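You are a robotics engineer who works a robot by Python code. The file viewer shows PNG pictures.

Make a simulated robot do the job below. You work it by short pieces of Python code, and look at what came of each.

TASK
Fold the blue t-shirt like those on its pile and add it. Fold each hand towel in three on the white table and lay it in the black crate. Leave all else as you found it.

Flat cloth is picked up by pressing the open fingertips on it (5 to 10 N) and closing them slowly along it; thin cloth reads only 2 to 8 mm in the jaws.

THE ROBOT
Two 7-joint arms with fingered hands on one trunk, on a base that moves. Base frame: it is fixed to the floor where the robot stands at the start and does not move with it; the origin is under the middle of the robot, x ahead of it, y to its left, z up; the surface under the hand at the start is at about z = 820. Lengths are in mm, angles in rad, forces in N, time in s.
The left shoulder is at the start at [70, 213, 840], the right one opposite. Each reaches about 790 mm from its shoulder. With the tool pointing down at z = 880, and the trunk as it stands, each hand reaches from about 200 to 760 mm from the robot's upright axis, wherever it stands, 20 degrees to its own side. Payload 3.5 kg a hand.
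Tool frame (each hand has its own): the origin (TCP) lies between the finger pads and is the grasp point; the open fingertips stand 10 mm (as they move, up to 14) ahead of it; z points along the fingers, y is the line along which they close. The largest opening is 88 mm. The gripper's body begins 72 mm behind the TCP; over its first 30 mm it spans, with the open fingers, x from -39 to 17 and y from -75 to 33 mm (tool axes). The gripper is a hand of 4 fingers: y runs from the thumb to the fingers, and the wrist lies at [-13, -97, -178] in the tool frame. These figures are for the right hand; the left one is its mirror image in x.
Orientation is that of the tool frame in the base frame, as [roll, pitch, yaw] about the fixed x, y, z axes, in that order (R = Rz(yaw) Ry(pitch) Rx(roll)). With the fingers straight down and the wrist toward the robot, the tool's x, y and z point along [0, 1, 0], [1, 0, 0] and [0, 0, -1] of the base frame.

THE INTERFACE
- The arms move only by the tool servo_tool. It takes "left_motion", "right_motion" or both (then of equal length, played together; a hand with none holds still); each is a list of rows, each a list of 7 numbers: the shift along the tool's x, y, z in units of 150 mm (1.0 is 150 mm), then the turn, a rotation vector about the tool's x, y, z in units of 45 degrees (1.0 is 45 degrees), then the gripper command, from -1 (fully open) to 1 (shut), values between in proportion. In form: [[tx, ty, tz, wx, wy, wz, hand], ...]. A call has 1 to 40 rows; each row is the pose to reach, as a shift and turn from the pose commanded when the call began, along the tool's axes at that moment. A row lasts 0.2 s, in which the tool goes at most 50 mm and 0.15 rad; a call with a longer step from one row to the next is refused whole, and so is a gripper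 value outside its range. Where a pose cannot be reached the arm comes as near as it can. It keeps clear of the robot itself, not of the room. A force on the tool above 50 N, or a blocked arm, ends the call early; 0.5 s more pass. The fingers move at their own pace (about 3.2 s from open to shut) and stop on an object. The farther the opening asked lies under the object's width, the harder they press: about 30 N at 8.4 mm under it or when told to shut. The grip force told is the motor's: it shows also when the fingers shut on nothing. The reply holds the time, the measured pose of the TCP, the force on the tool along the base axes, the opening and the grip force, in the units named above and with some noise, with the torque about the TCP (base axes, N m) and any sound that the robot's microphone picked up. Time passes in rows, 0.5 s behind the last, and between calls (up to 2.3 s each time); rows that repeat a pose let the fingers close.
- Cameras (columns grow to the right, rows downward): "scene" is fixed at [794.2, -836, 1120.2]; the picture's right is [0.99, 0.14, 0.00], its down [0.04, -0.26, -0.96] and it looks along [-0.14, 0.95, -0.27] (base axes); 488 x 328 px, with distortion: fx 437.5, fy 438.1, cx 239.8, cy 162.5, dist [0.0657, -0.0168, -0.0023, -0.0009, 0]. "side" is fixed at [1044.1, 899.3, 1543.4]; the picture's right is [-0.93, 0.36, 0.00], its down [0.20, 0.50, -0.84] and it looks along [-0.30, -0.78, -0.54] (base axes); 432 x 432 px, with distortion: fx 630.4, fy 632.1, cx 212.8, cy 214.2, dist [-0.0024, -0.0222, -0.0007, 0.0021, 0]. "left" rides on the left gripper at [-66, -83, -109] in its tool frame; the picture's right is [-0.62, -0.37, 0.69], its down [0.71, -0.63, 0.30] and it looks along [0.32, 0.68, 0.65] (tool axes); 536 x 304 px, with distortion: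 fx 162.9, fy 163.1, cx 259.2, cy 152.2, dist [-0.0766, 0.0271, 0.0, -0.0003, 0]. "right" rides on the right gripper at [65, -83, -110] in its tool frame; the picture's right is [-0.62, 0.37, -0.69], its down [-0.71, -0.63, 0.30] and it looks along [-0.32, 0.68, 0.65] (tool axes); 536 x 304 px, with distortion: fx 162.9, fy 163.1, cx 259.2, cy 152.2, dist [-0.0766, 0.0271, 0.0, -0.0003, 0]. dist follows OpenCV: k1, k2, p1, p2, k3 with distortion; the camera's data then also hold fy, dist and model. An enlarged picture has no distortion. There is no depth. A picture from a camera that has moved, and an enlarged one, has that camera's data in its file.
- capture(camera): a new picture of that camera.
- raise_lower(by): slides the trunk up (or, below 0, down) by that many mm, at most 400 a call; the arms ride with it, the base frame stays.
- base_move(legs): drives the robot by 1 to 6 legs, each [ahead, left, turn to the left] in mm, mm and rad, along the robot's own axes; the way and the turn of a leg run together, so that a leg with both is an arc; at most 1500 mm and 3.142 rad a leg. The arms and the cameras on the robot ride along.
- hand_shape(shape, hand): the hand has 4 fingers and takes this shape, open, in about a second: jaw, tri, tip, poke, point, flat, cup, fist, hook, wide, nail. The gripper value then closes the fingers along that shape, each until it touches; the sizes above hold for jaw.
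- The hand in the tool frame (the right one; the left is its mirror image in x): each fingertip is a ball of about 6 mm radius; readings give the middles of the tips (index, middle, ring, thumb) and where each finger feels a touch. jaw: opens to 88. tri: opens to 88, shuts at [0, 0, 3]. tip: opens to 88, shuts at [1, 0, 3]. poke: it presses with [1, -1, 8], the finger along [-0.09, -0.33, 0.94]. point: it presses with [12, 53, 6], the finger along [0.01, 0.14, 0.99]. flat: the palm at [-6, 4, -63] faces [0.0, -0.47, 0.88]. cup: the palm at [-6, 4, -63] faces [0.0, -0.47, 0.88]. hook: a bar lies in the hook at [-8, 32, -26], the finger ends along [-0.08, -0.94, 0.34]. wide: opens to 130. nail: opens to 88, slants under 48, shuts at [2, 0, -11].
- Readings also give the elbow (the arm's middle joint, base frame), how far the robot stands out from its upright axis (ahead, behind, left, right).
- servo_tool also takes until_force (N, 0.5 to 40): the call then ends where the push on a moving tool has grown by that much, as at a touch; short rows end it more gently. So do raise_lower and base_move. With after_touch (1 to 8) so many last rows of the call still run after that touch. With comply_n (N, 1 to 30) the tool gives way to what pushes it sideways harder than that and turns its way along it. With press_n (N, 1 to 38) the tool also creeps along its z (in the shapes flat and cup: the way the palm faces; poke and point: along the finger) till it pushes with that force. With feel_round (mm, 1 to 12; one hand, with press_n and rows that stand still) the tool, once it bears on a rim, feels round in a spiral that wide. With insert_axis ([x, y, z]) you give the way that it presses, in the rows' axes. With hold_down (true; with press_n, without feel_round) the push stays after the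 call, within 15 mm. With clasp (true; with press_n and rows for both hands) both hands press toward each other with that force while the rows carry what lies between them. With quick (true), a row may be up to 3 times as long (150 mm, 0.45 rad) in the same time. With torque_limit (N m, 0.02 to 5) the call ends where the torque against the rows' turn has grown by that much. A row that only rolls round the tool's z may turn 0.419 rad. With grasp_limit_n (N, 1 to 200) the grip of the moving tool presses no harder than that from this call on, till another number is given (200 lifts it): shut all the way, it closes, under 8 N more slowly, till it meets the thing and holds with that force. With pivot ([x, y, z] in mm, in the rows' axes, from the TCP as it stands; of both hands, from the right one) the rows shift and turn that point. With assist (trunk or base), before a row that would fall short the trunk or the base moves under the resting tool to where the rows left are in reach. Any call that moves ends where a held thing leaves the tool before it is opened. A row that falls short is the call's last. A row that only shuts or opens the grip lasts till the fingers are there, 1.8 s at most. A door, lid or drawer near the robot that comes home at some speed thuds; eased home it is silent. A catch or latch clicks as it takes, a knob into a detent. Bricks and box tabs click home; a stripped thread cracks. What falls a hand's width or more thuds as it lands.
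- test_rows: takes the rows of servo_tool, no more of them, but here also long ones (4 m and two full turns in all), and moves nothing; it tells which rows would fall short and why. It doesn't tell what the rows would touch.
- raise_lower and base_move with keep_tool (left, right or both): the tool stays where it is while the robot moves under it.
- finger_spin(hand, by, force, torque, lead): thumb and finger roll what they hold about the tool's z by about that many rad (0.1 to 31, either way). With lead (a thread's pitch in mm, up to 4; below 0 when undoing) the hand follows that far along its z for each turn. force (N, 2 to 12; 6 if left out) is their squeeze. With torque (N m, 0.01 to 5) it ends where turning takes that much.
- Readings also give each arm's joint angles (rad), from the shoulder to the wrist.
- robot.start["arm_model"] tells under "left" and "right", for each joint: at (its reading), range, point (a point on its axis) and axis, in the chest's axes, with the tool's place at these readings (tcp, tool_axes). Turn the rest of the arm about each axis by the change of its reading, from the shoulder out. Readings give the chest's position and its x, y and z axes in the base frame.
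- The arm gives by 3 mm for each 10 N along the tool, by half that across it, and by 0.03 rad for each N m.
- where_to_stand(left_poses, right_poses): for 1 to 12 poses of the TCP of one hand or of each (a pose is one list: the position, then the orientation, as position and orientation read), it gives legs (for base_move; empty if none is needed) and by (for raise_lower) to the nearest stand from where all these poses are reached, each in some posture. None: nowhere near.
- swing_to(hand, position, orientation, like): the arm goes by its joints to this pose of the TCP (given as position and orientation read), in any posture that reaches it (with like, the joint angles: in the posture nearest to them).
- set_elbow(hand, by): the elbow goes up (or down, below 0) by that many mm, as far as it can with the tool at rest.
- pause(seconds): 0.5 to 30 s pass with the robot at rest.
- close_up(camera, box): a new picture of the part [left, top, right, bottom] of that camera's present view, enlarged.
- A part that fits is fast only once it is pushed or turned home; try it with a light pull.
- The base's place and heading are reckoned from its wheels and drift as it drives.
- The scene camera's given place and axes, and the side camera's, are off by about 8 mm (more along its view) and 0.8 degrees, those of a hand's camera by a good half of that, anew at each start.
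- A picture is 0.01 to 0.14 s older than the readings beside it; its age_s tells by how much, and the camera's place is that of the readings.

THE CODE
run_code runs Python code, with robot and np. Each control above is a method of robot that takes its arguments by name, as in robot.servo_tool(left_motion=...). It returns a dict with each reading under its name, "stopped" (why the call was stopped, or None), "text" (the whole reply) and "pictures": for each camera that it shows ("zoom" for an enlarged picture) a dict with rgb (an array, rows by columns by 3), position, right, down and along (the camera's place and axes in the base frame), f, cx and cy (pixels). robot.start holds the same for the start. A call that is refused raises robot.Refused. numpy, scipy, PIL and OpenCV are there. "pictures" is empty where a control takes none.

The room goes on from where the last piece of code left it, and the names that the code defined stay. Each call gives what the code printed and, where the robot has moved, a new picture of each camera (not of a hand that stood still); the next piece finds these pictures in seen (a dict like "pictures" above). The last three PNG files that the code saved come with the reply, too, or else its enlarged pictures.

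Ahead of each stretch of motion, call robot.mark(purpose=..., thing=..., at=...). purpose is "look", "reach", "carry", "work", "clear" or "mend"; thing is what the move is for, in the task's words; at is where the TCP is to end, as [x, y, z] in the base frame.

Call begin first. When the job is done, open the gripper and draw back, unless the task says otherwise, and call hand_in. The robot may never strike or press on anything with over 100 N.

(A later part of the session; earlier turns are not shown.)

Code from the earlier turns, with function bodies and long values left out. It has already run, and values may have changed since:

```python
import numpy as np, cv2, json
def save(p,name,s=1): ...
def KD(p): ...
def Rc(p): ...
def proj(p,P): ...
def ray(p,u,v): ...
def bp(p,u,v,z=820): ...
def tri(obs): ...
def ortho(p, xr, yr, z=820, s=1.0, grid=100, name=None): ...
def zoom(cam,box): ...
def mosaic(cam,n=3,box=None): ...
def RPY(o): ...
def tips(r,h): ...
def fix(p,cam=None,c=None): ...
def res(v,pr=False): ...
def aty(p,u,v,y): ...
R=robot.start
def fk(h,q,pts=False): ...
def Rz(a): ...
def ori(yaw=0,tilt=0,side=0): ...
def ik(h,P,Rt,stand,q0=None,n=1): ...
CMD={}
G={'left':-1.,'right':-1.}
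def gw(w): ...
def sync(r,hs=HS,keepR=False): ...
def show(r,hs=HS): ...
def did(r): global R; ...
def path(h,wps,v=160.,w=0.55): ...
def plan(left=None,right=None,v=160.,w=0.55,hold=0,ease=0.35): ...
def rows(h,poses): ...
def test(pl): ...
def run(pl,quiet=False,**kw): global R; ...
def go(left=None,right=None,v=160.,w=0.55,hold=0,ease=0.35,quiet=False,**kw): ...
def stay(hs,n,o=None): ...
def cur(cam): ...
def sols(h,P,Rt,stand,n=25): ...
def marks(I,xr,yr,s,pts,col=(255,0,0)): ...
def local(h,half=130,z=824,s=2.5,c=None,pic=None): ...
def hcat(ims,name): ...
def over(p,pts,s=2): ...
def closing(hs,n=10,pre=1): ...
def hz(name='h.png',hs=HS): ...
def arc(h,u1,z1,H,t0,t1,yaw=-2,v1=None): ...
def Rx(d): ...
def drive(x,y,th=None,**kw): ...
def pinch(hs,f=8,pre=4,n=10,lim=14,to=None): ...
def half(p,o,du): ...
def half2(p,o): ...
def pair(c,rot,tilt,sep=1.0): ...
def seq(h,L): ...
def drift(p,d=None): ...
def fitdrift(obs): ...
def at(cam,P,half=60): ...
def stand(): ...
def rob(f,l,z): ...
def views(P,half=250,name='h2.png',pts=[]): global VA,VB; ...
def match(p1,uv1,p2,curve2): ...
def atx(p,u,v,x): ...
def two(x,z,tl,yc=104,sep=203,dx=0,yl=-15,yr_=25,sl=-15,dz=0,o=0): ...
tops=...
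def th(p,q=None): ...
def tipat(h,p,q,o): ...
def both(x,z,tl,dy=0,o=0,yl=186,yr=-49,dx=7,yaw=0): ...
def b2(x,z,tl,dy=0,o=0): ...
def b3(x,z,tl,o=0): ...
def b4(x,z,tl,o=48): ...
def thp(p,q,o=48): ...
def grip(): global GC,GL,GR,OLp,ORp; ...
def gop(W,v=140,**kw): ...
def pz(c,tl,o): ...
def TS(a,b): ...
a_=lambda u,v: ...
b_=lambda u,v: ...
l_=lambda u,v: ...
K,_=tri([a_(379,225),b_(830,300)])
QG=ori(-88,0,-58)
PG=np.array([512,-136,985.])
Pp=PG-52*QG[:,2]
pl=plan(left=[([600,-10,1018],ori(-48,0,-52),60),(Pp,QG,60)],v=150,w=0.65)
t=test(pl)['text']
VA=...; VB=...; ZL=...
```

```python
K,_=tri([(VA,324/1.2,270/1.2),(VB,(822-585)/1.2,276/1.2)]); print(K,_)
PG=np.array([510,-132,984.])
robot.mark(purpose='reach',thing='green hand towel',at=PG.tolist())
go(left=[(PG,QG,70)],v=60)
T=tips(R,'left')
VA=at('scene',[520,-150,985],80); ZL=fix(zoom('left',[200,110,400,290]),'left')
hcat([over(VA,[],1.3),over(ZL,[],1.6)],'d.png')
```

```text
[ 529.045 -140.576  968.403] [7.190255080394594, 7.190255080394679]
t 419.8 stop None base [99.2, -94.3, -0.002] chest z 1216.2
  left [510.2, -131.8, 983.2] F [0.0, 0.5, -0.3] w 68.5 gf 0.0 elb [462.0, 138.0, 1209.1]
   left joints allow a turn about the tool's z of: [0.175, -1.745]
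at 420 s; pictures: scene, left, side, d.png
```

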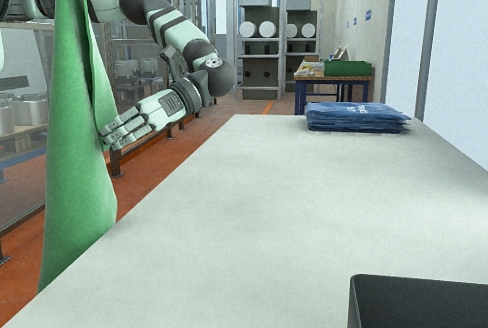

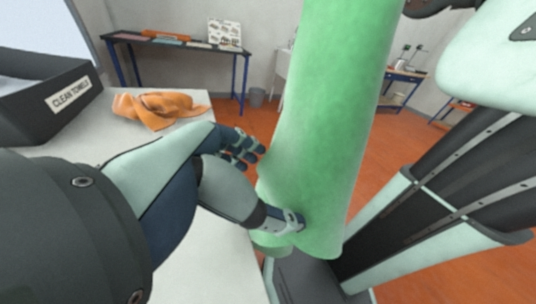

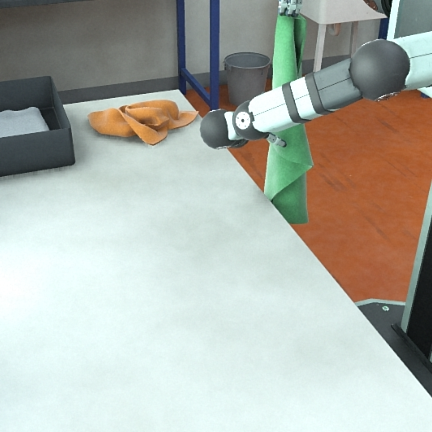

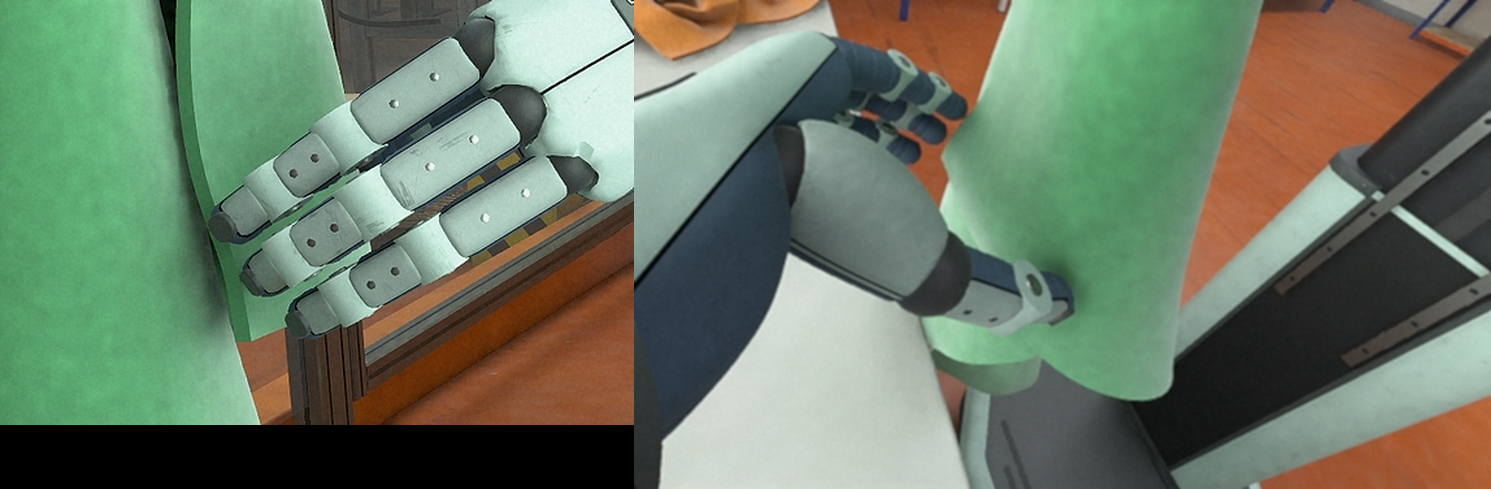

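```python
robot.mark(purpose='reach',thing='green hand towel',at=[502,-135,982])
gs=np.linspace(G['left'],1,11)[1:]
P0=CMD['left'][0].copy(); P1=np.array([502,-135,982.])
L=[(P0+(P1-P0)*f,QG,G['left']) for f in (0.5,1,1)]+[(P1,QG,float(g)) for g in gs]+[(P1,QG,1.)]*2
run({'left':L},grasp_limit_n=14); print(R['left_fingertips'])
VA=at('scene',[520,-150,985],80); ZL=fix(zoom('left',[200,110,400,290]),'left')
hcat([over(VA,[],1.3),over(ZL,[],1.6)],'c.png')
```

```text
t 424.6 stop None base [99.2, -94.3, -0.002] chest z 1216.2
  left [502.6, -135.0, 981.7] F [-0.1, 0.7, -0.1] w 11.9 gf 14.3 elb [462.0, 140.1, 1212.2]
   left joints allow a turn about the tool's z of: [0.175, -1.745]
[[-5.0, 11.4, 2.8], [8.8, 12.9, 3.3], [23.0, 7.6, -0.1], [-1.6, -2.3, -0.1]]
at 425 s; pictures: scene, left, side, c.png
```

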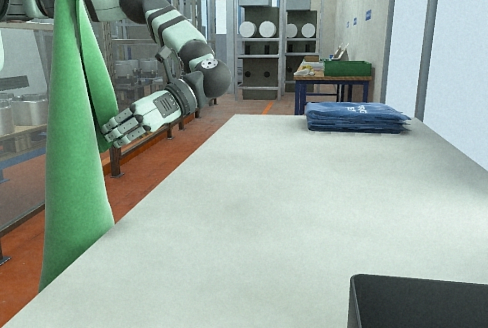

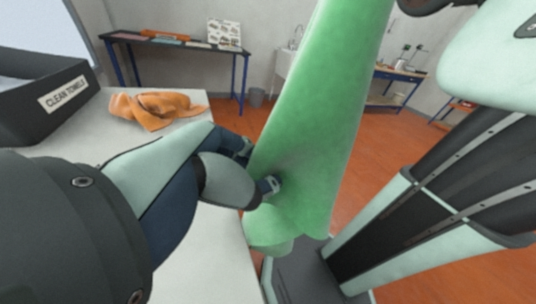

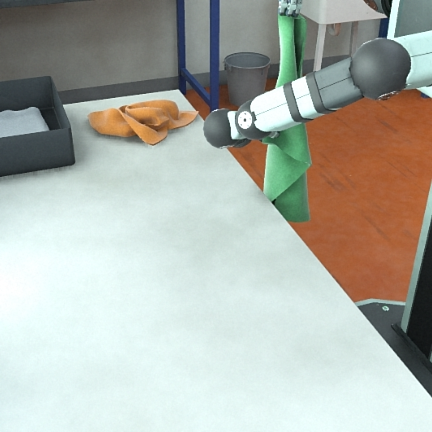

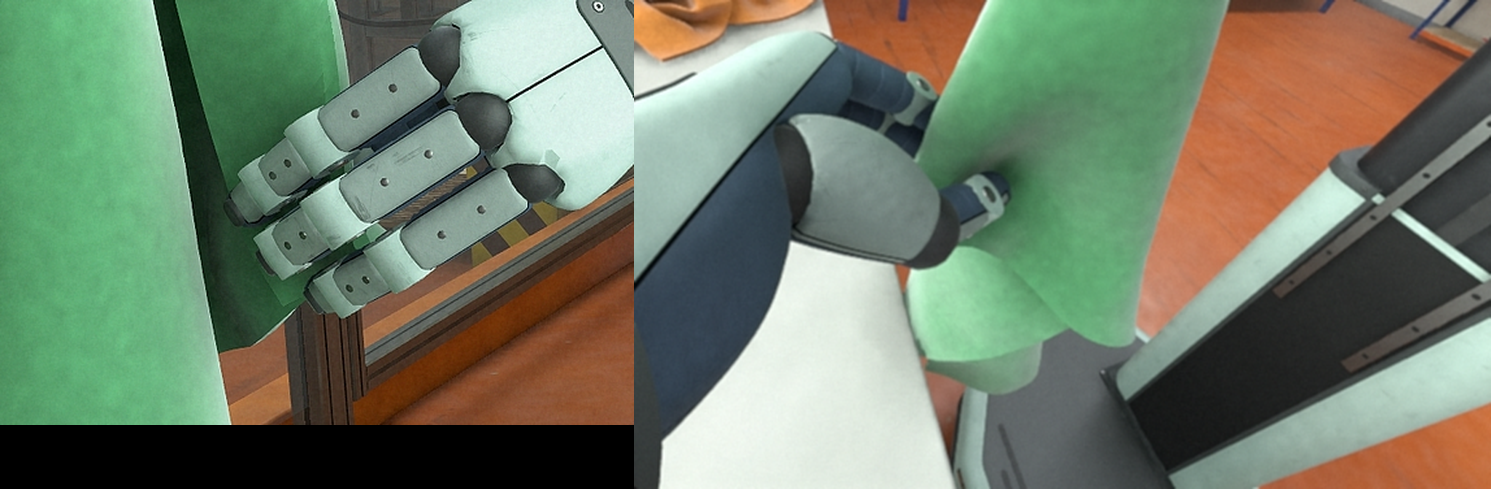

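```python
Lw=[([512,-55,1012],ori(-55,3,-48),0),([490,-5,1065],ori(-25,8,-33),0),([470,18,1115],ori(-3,10,-20),0)]
Rw=[([471,-190,1196],ori(101,33,-13),0),([470,-208,1165],ori(103,34,-14),0),([470,-214,1120],ori(105,35,-15),0)]
pl=plan(left=Lw,right=Rw,v=110,w=0.6)
print([round(np.linalg.norm(a[0]-b[0])) for a,b in zip(pl['left'],pl['right'])])
t=test(pl)['text']; print(t[:220])
if 'every row' in t:
    robot.mark(purpose='work',thing='green hand towel',at=[470,18,1115])
    run(pl)
    VA=at('scene',[490,-100,960],200); VB=at('side',[480,-100,930],270)
    hcat([over(VA,[],1.3),over(VB,[],1.5)],'d.png')
```

```text
[236, 235, 234, 233, 232, 232, 232, 231, 230, 228, 227, 227, 227, 227, 228, 230, 232]
17 rows: left hand would fall short: row 13, 14, 15, 16, 17 (row 13: joint 4 at its end (1 is at the shoulder); short by 3.0 mm and 0.035 rad; the last pose is in reach with the trunk moved by -150.0 mm; with assist the robot looks for a place from which the rows are in reach)
left fingertips at the last pose, as now bent (base frame): [[482.0, 12.0, 1116.0], [484.0, 25.0, 1111.0], [480.0, 39.0, 1107.0], [467.0, 17.0, 1115.0]]
right fingertips at the last pose, as now bent (base frame): [[463.0, -203.0, 1123.0], [477.0, -202.0, 1126.0], [491.0, -206.0, 1129.0], [468.0, -216.0, 1118.0]]
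left hand would fall short: row 13, 14, 15, 16, 17 (row 13: joint 4 at its end (1 is at the shoulder); short by 3.0 mm and 0.035 rad; the last pose is in reach with the trunk moved by -150.0 mm; with assist the robot loo
at 426 s; pictures: scene, side
```

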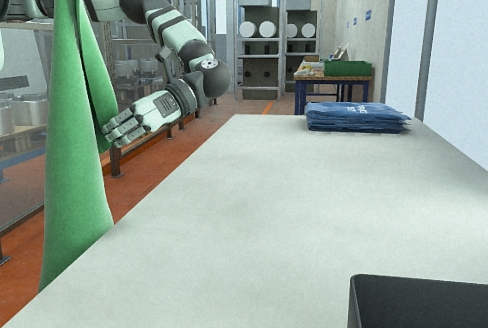

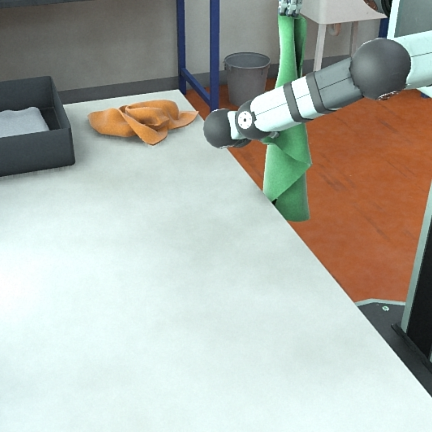

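```python
Lw=[([512,-55,1012],ori(-58,2,-50),0),([498,-5,1065],ori(-35,0,-40),0),([490,20,1115],ori(-18,-3,-32),0)]
Rw=[([474,-190,1196],ori(101,33,-13),0),([480,-208,1165],ori(103,34,-14),0),([485,-214,1120],ori(105,35,-15),0)]
pl=plan(left=Lw,right=Rw,v=110,w=0.6)
print([round(np.linalg.norm(a[0]-b[0])) for a,b in zip(pl['left'],pl['right'])])
t=test(pl)['text']; print(t[:220])
if 'every row' in t:
    robot.mark(purpose='work',thing='green hand towel',at=[490,20,1115])
    run(pl)
    VA=at('scene',[490,-100,960],200); VB=at('side',[480,-100,930],270)
    hcat([over(VA,[],1.3),over(VB,[],1.5)],'d.png')
```

```text
[237, 236, 235, 233, 232, 231, 229, 228, 227, 227, 228, 231, 234]
13 rows: every row is in reach
left fingertips at the last pose, as now bent (base frame): [[500.0, 11.0, 1114.0], [503.0, 22.0, 1107.0], [502.0, 36.0, 1101.0], [487.0, 20.0, 1116.0]]
right fingertips at the last pose, as now bent (base frame): [[478.0, -203.0, 1123.0], [492.0, -202.0, 1126.0], [506.0, -206.0, 1129.0], [483.0, -216.0, 1118.0]]
every row is in reach
left fingertips at the last pose, as now bent (base frame): [[500.0, 11.0, 1114.0], [503.0, 22.0, 1107.0], [502.0, 36.0, 1101.0], [487.0, 20.0, 1116.0]]
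right fingertips at the last pose, as now ben
t 428.7 stop None base [99.2, -94.3, -0.002] chest z 1216.6
  left [489.3, 20.5, 1114.8] F [-0.2, -1.5, -0.5] w 10.7 gf 13.9 elb [264.2, 363.1, 1353.1]
  right [484.5, -214.5, 1118.6] F [-0.1, 3.4, 1.4] w 10.0 gf 14.5 elb [274.1, -576.0, 1280.9]
   left joints allow a turn about the tool's z of: [3.665, -3.665] | right joints allow a turn about the tool's z of: [1.047, -1.745]
at 429 s; pictures: scene, right, left, side, d.png
```

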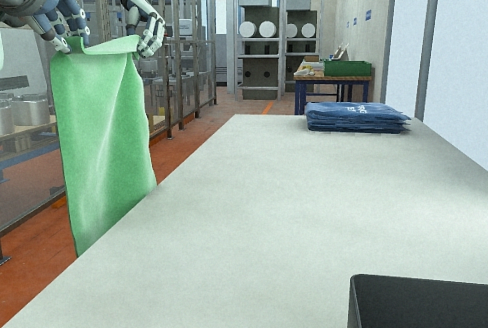

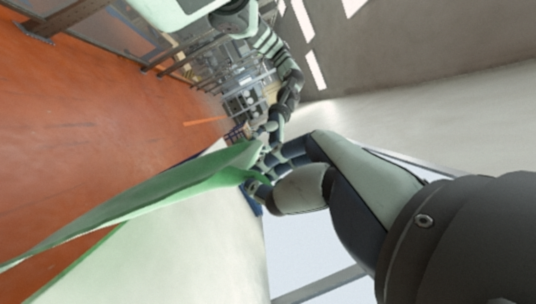

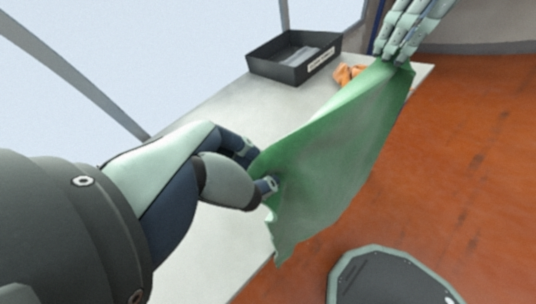

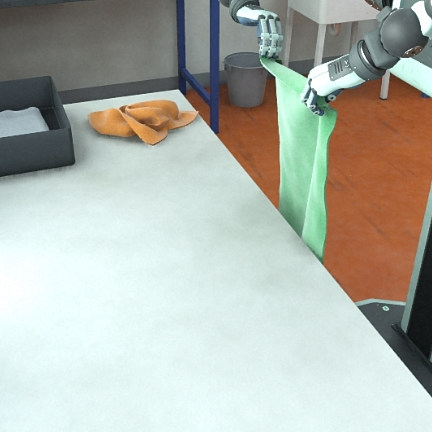

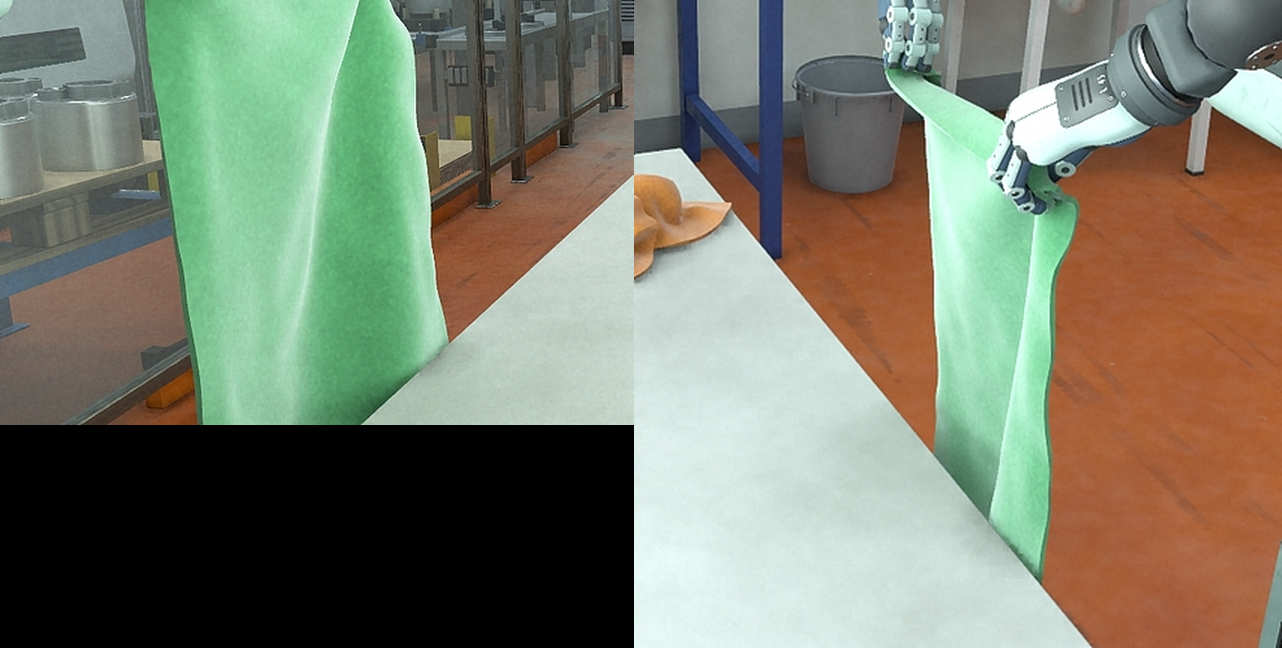

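```python
Lw=[([590,17,1010],ori(-10,8,-24),0),([725,15,885],ori(-3,22,-15),0)]
Rw=[([600,-213,1022],ori(102,35,-20),0),([745,-213,885],ori(98,35,-25),0)]
pl=plan(left=Lw,right=Rw,v=160,w=0.6)
t=test(pl)['text']; print(t[:220])
if 'every row' in t:
    robot.mark(purpose='work',thing='green hand towel',at=[965,15,885])
    r=run(pl)
    if not r['stopped']:
        drive(335,-94)
        tops((470,1070),(-380,150),z=825,s=1.1)
```

```text
11 rows: right hand would fall short: row 11 (row 11: the arm is stretched; short by 12.0 mm and 0.0 rad; the last pose is in reach with the trunk moved by -50.0 mm; with assist the robot looks for a place from which the rows are in reach)
left fingertips at the last pose, as now bent (base frame): [[737.0, 9.0, 888.0], [740.0, 22.0, 884.0], [736.0, 37.0, 881.0], [723.0, 16.0, 885.0]]
right fingertips at the last pose, as now bent (base frame): [[740.0, -200.0, 887.0], [755.0, -203.0, 893.0], [766.0, -210.0, 897.0], [743.0, -215.0, 882.0]]
right hand would fall short: row 11 (row 11: the arm is stretched; short by 12.0 mm and 0.0 rad; the last pose is in reach with the trunk moved by -50.0 mm; with assist the robot looks for a place from which the rows are
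at 431 s; pictures: scene, side
```

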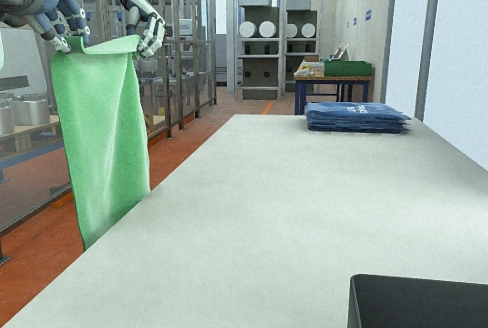

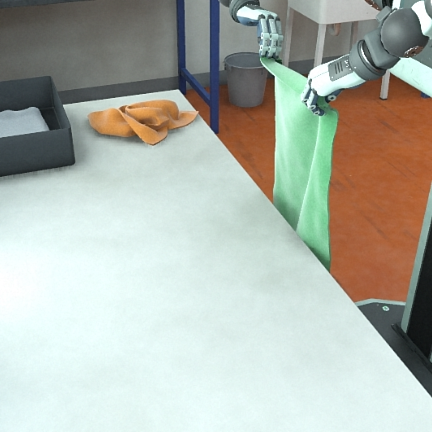

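```python
Lw=[([600,17,1010],ori(-10,8,-24),0),([750,15,885],ori(-3,22,-15),0)]
Rw=[([610,-213,1022],ori(88,35,-15),0),([770,-213,885],ori(62,35,-10),0)]
pl=plan(left=Lw,right=Rw,v=160,w=0.6)
t=test(pl)['text']; print(t[:220])
if 'every row' in t:
    robot.mark(purpose='work',thing='green hand towel',at=[965,15,885])
    r=run(pl)
    if not r['stopped']:
        drive(312,-94)
        tops((470,1070),(-380,150),z=825,s=1.1)
```

```text
12 rows: every row is in reach
left fingertips at the last pose, as now bent (base frame): [[762.0, 9.0, 888.0], [765.0, 22.0, 884.0], [761.0, 37.0, 881.0], [748.0, 16.0, 885.0]]
right fingertips at the last pose, as now bent (base frame): [[772.0, -199.0, 888.0], [785.0, -209.0, 891.0], [792.0, -221.0, 892.0], [767.0, -214.0, 883.0]]
every row is in reach
left fingertips at the last pose, as now bent (base frame): [[762.0, 9.0, 888.0], [765.0, 22.0, 884.0], [761.0, 37.0, 881.0], [748.0, 16.0, 885.0]]
right fingertips at the last pose, as now bent (ba
t 436.1 stop None base [99.2, -94.3, -0.002] chest z 1216.8
  left [749.6, 15.3, 884.9] F [0.1, -2.0, -0.3] w 11.0 gf 14.2 elb [442.9, 222.9, 1216.0]
  right [770.2, -213.5, 883.6] F [-0.5, 4.0, 0.5] w 9.4 gf 13.6 elb [422.1, -422.1, 1122.0]
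   left joints allow a turn about the tool's z of: [1.571, -1.571] | right joints allow a turn about the tool's z of: [2.967, -0.349]
t 438.7 stop None base [304.2, -91.2, -0.001] chest z 1217.0
  left [960.8, 16.8, 884.7] F [0.0, -1.9, -0.3] w 11.0 gf 14.3 elb [653.9, 224.2, 1215.9]
  right [981.4, -212.2, 883.7] F [-0.5, 3.9, 0.4] w 9.4 gf 13.9 elb [632.9, -421.1, 1121.9]
at 439 s; pictures: scene, right, left, side, o.png
```

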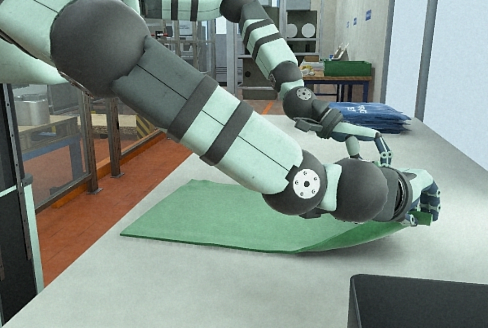

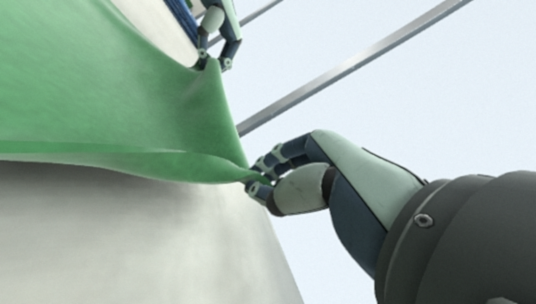

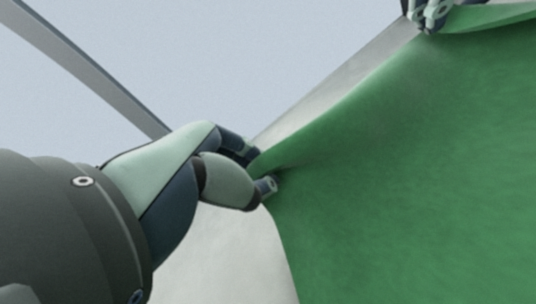

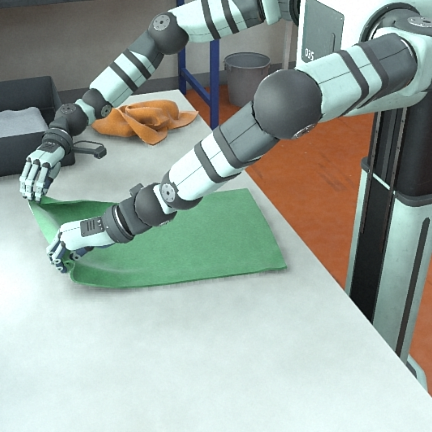

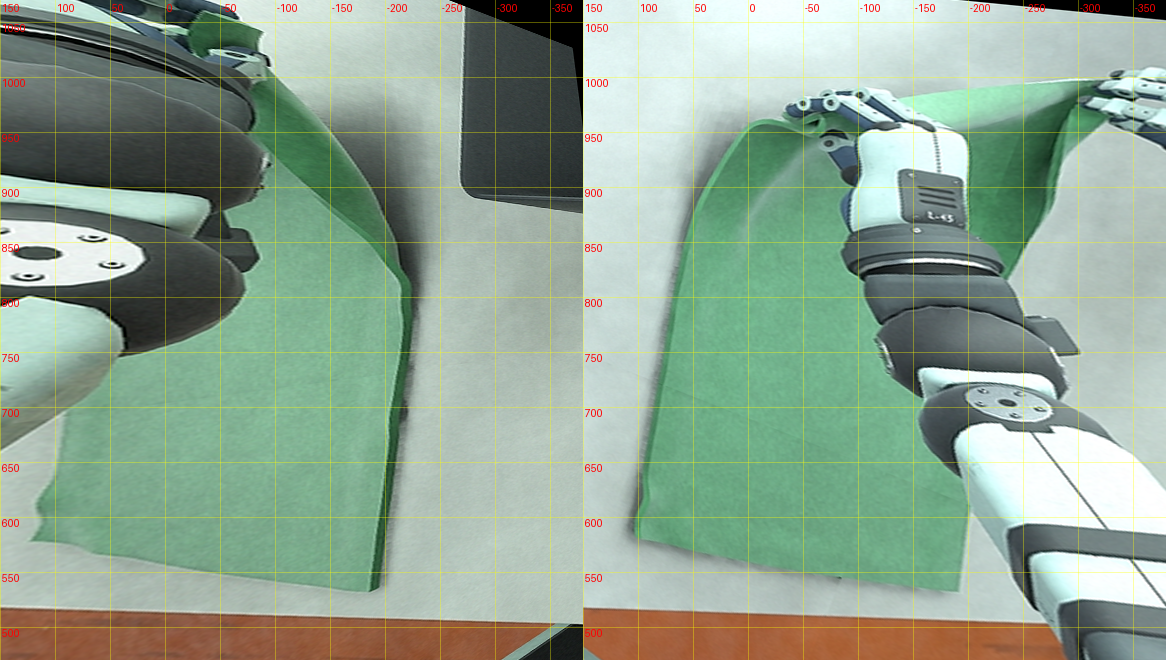

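```python
ZR=fix(zoom('right',[170,0,270,100]),'right'); ZL=fix(zoom('left',[350,0,480,80]),'left')
VB=at('side',[950,20,880],70); VA=at('scene',[975,-200,885],70)
hcat([over(VB,[],1.4),over(VA,[],1.4)],'c.png'); hcat([over(ZR,[],1.5),over(ZL,[],1.5)],'d.png')
```

```text
at 439 s; pictures: c.png, d.png
```

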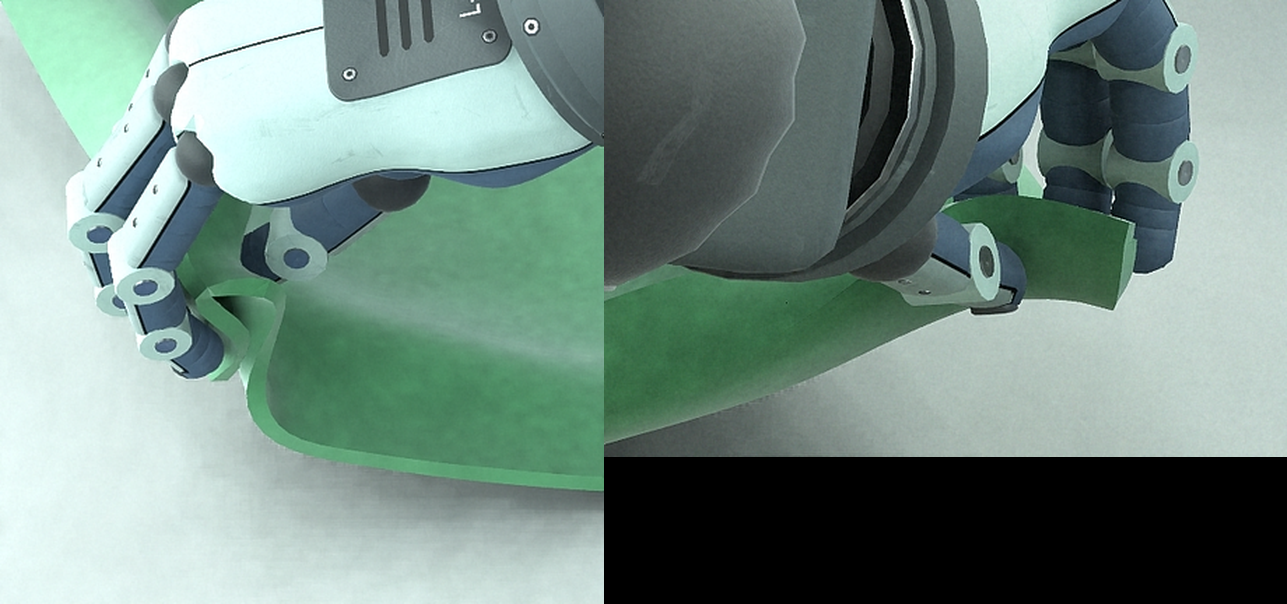

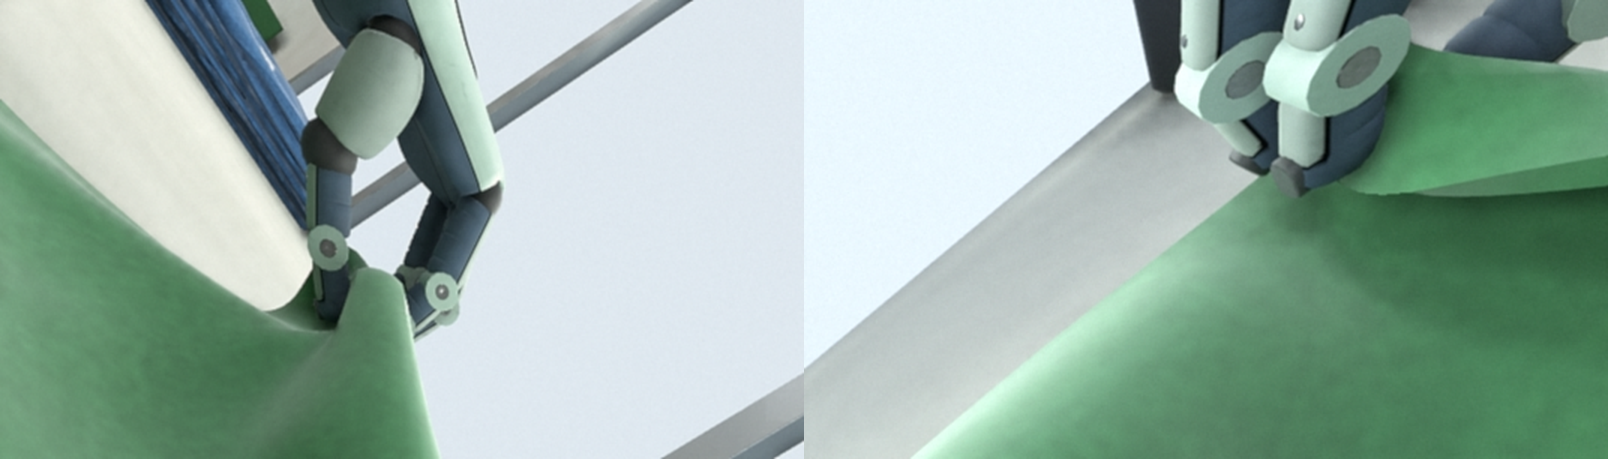

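```python
def frame(O,deg):
    global FO,FU,FN,FA
    FA=deg; a=np.radians(deg); FO=np.array([O[0],O[1],0.]); FU=np.array([np.cos(a),np.sin(a),0]); FN=np.array([-np.sin(a),np.cos(a),0])
def F(s,v,z): return FO+s*FU+v*FN+[0,0,z]
def Fi(p): d=np.array(p,float)-FO; return np.array([d@FU,d@FN,d[2]]).round(1)
frame((533,-190),-9.2)
print(Fi(CMD['left'][0]),Fi(CMD['right'][0]),Fi([580,98,0]))
Lw=[(F(366,271,903),ori(-6,25,-12),0),(F(331,271,910),ori(-8,28,-10),0),(F(297,271,897),ori(-9,32,-8),0),(F(277,271,868),ori(-9,35,-6),0)]
Rw=[(F(397,50,934),ori(82,32,-14),0),(F(331,50,955),ori(105,27,-20),0),(F(266,50,924),ori(130,18,-26),0),(F(234,50,870),ori(148,10,-30),0)]
pl=plan(left=Lw,right=Rw,v=120,w=0.65)
print([round(np.linalg.norm(a[0]-b[0])) for a,b in zip(pl['left'],pl['right'])])
t=test(pl)['text']; print(t[:220])
if 'every row' in t:
    robot.mark(purpose='work',thing='green hand towel',at=Lw[-1][0].round().tolist())
    run(pl)
    hcat([over(at('scene',[800,-170,850],130),[],1.5),over(at('side',[810,-60,850],170),[],1.4)],'c.png')
    tops((470,1000),(-330,150),z=828,s=1.1)
```

```text
[389.2 272.5 884.7] [446.2  49.8 883.7] [  0.3 291.8   0. ]
[229, 227, 227, 226, 225, 225, 225, 225, 225, 225, 225, 225, 225, 225, 225]
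15 rows: every row is in reach
left fingertips at the last pose, as now bent (base frame): [[861.0, 26.0, 873.0], [865.0, 39.0, 872.0], [862.0, 54.0, 869.0], [848.0, 33.0, 868.0]]
right fingertips at the last pose, as now bent (base frame): [[759.0, -173.0, 868.0], [767.0, -162.0, 875.0], [777.0, -155.0, 884.0], [774.0, -179.0, 870.0]]
every row is in reach
left fingertips at the last pose, as now bent (base frame): [[861.0, 26.0, 873.0], [865.0, 39.0, 872.0], [862.0, 54.0, 869.0], [848.0, 33.0, 868.0]]
right fingertips at the last pose, as now bent (b
t 442.9 stop None base [304.2, -91.2, -0.001] chest z 1216.4
  left [850.4, 32.5, 867.8] F [-0.3, -0.3, -0.2] w 11.0 gf 14.1 elb [651.1, 228.0, 1185.2]
  right [771.5, -177.3, 870.7] F [-0.1, 1.9, 1.1] w 7.2 gf 13.8 elb [661.0, -390.0, 1225.9]
   left joints allow a turn about the tool's z of: [2.793, -2.618] | right joints allow a turn about the tool's z of: [2.793, -1.047]
at 443 s; pictures: scene, right, left, side, c.png, o.png
```

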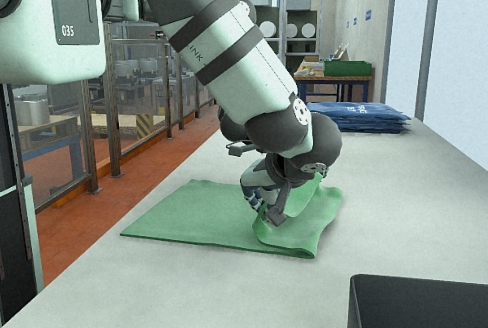

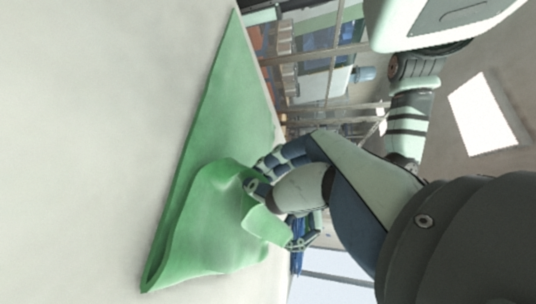

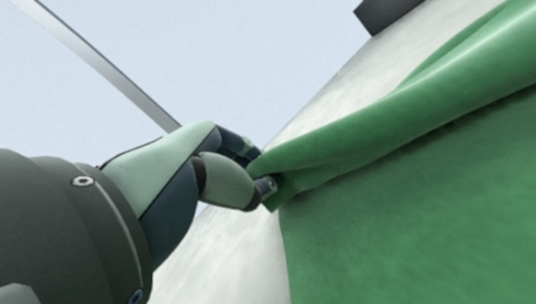

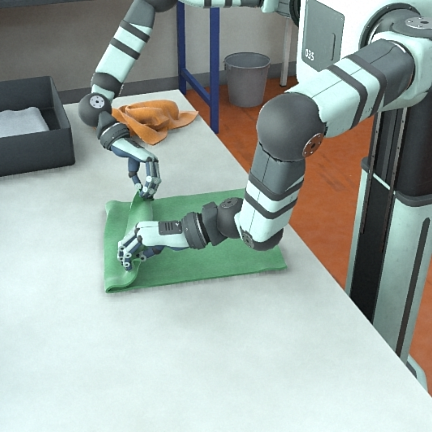

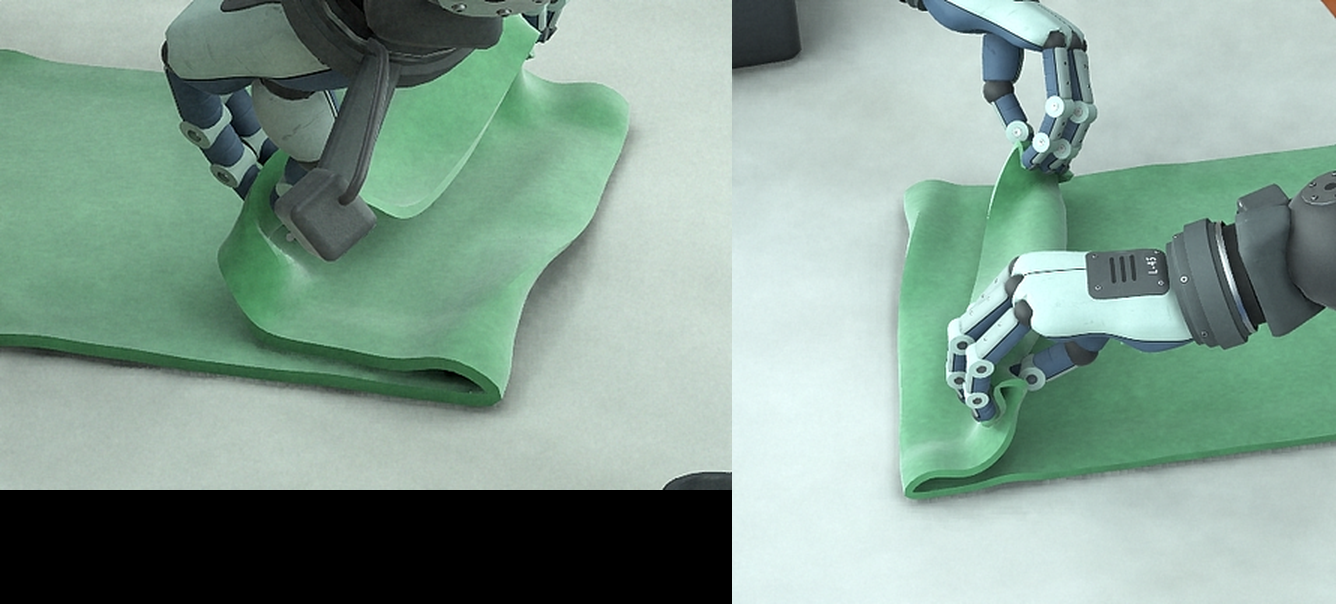

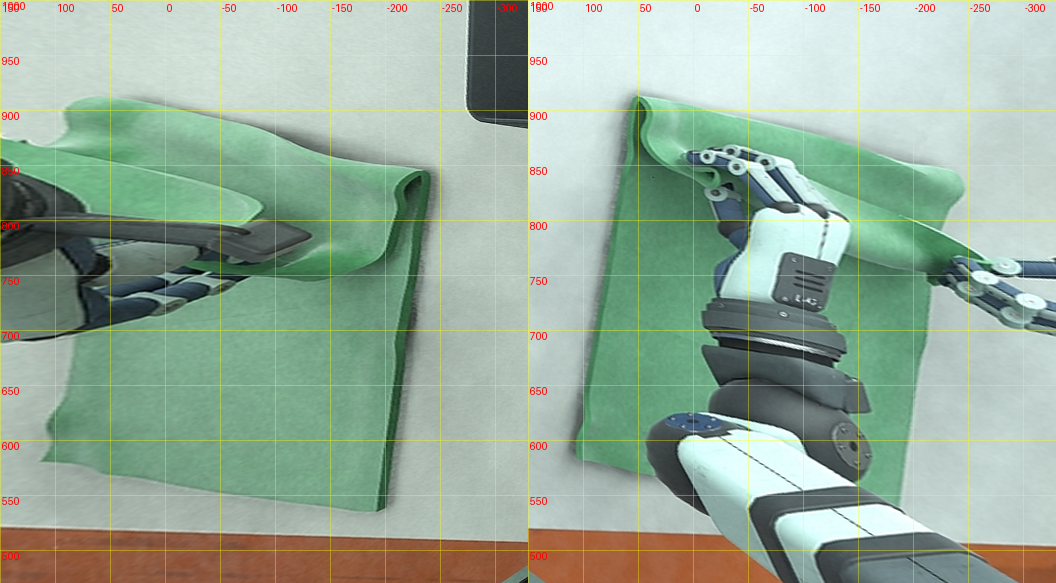

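```python
Lw=[(F(300,271,890),ori(-9,32,-8),0),(F(335,271,895),ori(-9,30,-8),0)]
Rw=[(F(305,50,915),ori(130,18,-26),0),(F(388,52,905),ori(108,26,-22),0)]
pl=plan(left=Lw,right=Rw,v=130,w=0.65)
print([round(np.linalg.norm(a[0]-b[0])) for a,b in zip(pl['left'],pl['right'])])
t=test(pl)['text']; print(t[:220])
if 'every row' in t:
    robot.mark(purpose='mend',thing='green hand towel',at=Rw[-1][0].round().tolist())
    run(pl)
    hcat([over(at('scene',[850,-170,850],130),[],1.5),over(at('side',[860,-60,850],170),[],1.4)],'d.png')
```

```text
[224, 223, 223, 222, 223, 224, 226]
7 rows: every row is in reach
left fingertips at the last pose, as now bent (base frame): [[918.0, 16.0, 899.0], [923.0, 29.0, 897.0], [919.0, 44.0, 895.0], [905.0, 24.0, 895.0]]
right fingertips at the last pose, as now bent (base frame): [[917.0, -188.0, 906.0], [930.0, -188.0, 911.0], [944.0, -191.0, 916.0], [921.0, -202.0, 904.0]]
every row is in reach
left fingertips at the last pose, as now bent (base frame): [[918.0, 16.0, 899.0], [923.0, 29.0, 897.0], [919.0, 44.0, 895.0], [905.0, 24.0, 895.0]]
right fingertips at the last pose, as now bent (b
t 445.1 stop None base [304.2, -91.2, -0.001] chest z 1217.5
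  left [907.7, 23.2, 894.9] F [-0.2, -0.2, -0.2] w 11.0 gf 14.1 elb [647.8, 240.8, 1228.0]
  right [925.5, -199.8, 905.0] F [-0.1, 2.0, 1.2] w 7.0 gf 13.7 elb [648.1, -383.9, 1127.8]
   left joints allow a turn about the tool's z of: [3.491, -2.793] | right joints allow a turn about the tool's z of: [3.491, 0.0]
at 445 s; pictures: scene, right, left, side, d.png
```

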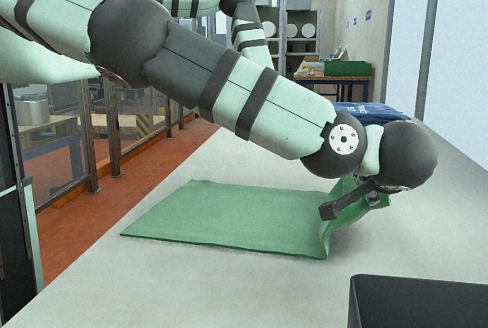

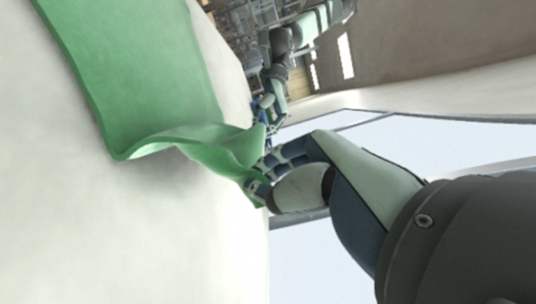

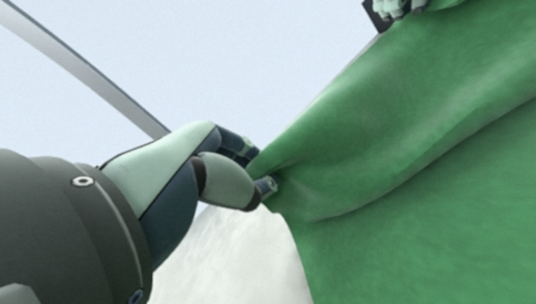

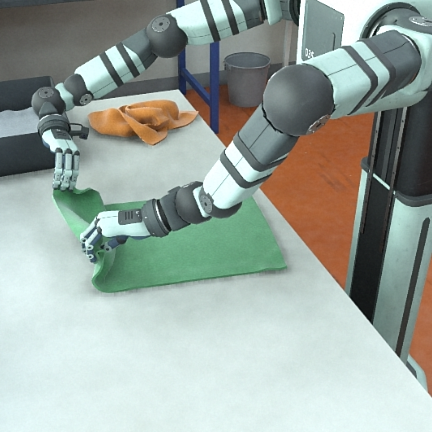

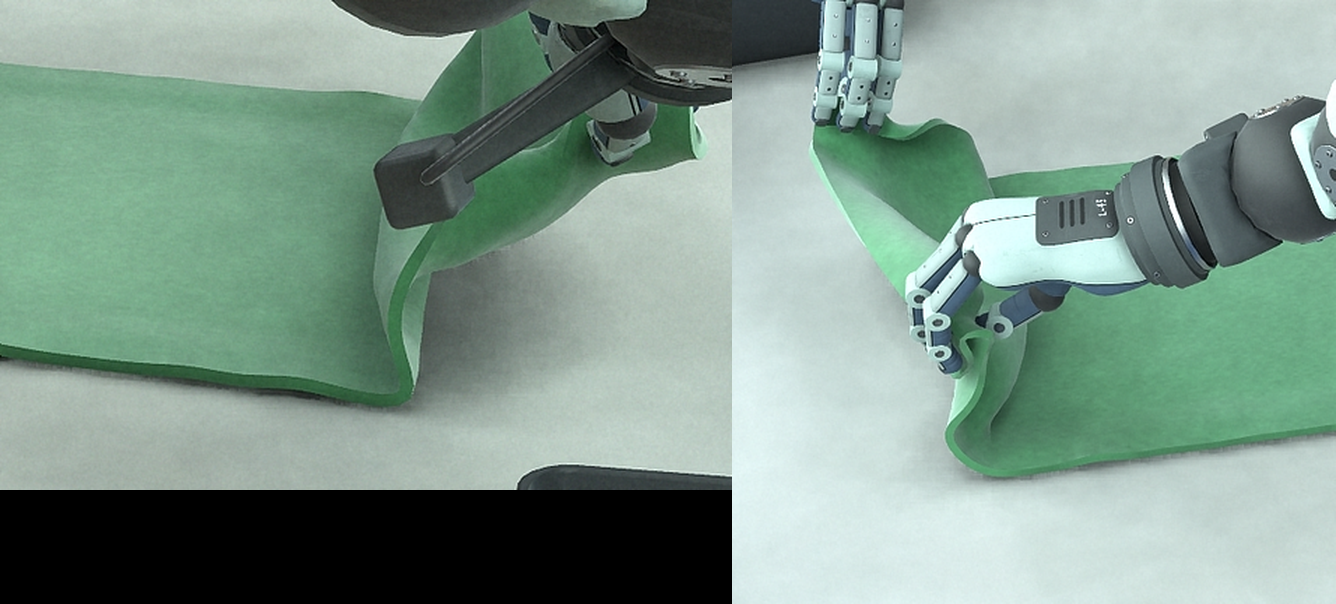

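```python
Lw=[(F(322,271,894),ori(-9,31,-8),0),(F(298,271,888),ori(-9,33,-7),0),(F(274,271,864),ori(-9,33,-6),0)]
Rw=[(F(345,51,905),ori(118,23,-24),0),(F(288,50,902),ori(134,16,-27),0),(F(238,48,860),ori(150,10,-30),0)]
pl=plan(left=Lw,right=Rw,v=120,w=0.65)
print([round(np.linalg.norm(a[0]-b[0])) for a,b in zip(pl['left'],pl['right'])])
t=test(pl)['text']; print(t[:60])
if 'every row' in t:
    robot.mark(purpose='work',thing='green hand towel',at=Rw[-1][0].round().tolist())
    run(pl)
    hcat([over(at('scene',[800,-170,850],130),[],1.5),over(at('side',[810,-60,850],170),[],1.4)],'c.png')
    tops((470,1000),(-330,150),z=828,s=1.1)
```

```text
[224, 222, 221, 221, 222, 223, 225, 226]
8 rows: every row is in reach
left fingertips at the last pose, as now bent (base frame): [[858.0, 26.0, 869.0], [862.0, 40.0, 867.0], [859.0, 54.0, 865.0], [845.0, 34.0, 864.0]]
right fingertips at the last pose, as now bent (base frame): [[763.0, -175.0, 857.0], [771.0, -166.0, 865.0], [783.0, -159.0, 873.0], [776.0, -182.0, 860.0]]
every row is in reach
left fingertips at the last pose, as n
t 447.5 stop None base [304.2, -91.2, -0.001] chest z 1216.3
  left [848.0, 33.4, 864.2] F [0.0, -0.7, 0.0] w 11.0 gf 14.0 elb [651.0, 230.0, 1193.1]
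  right [775.7, -179.3, 860.4] F [-0.1, 1.6, 1.1] w 7.1 gf 14.0 elb [662.0, -387.0, 1210.1]
   left joints allow a turn about the tool's z of: [2.793, -2.618] | right joints allow a turn about the tool's z of: [6.283, -1.047]
at 448 s; pictures: scene, right, left, side, c.png, o.png
```

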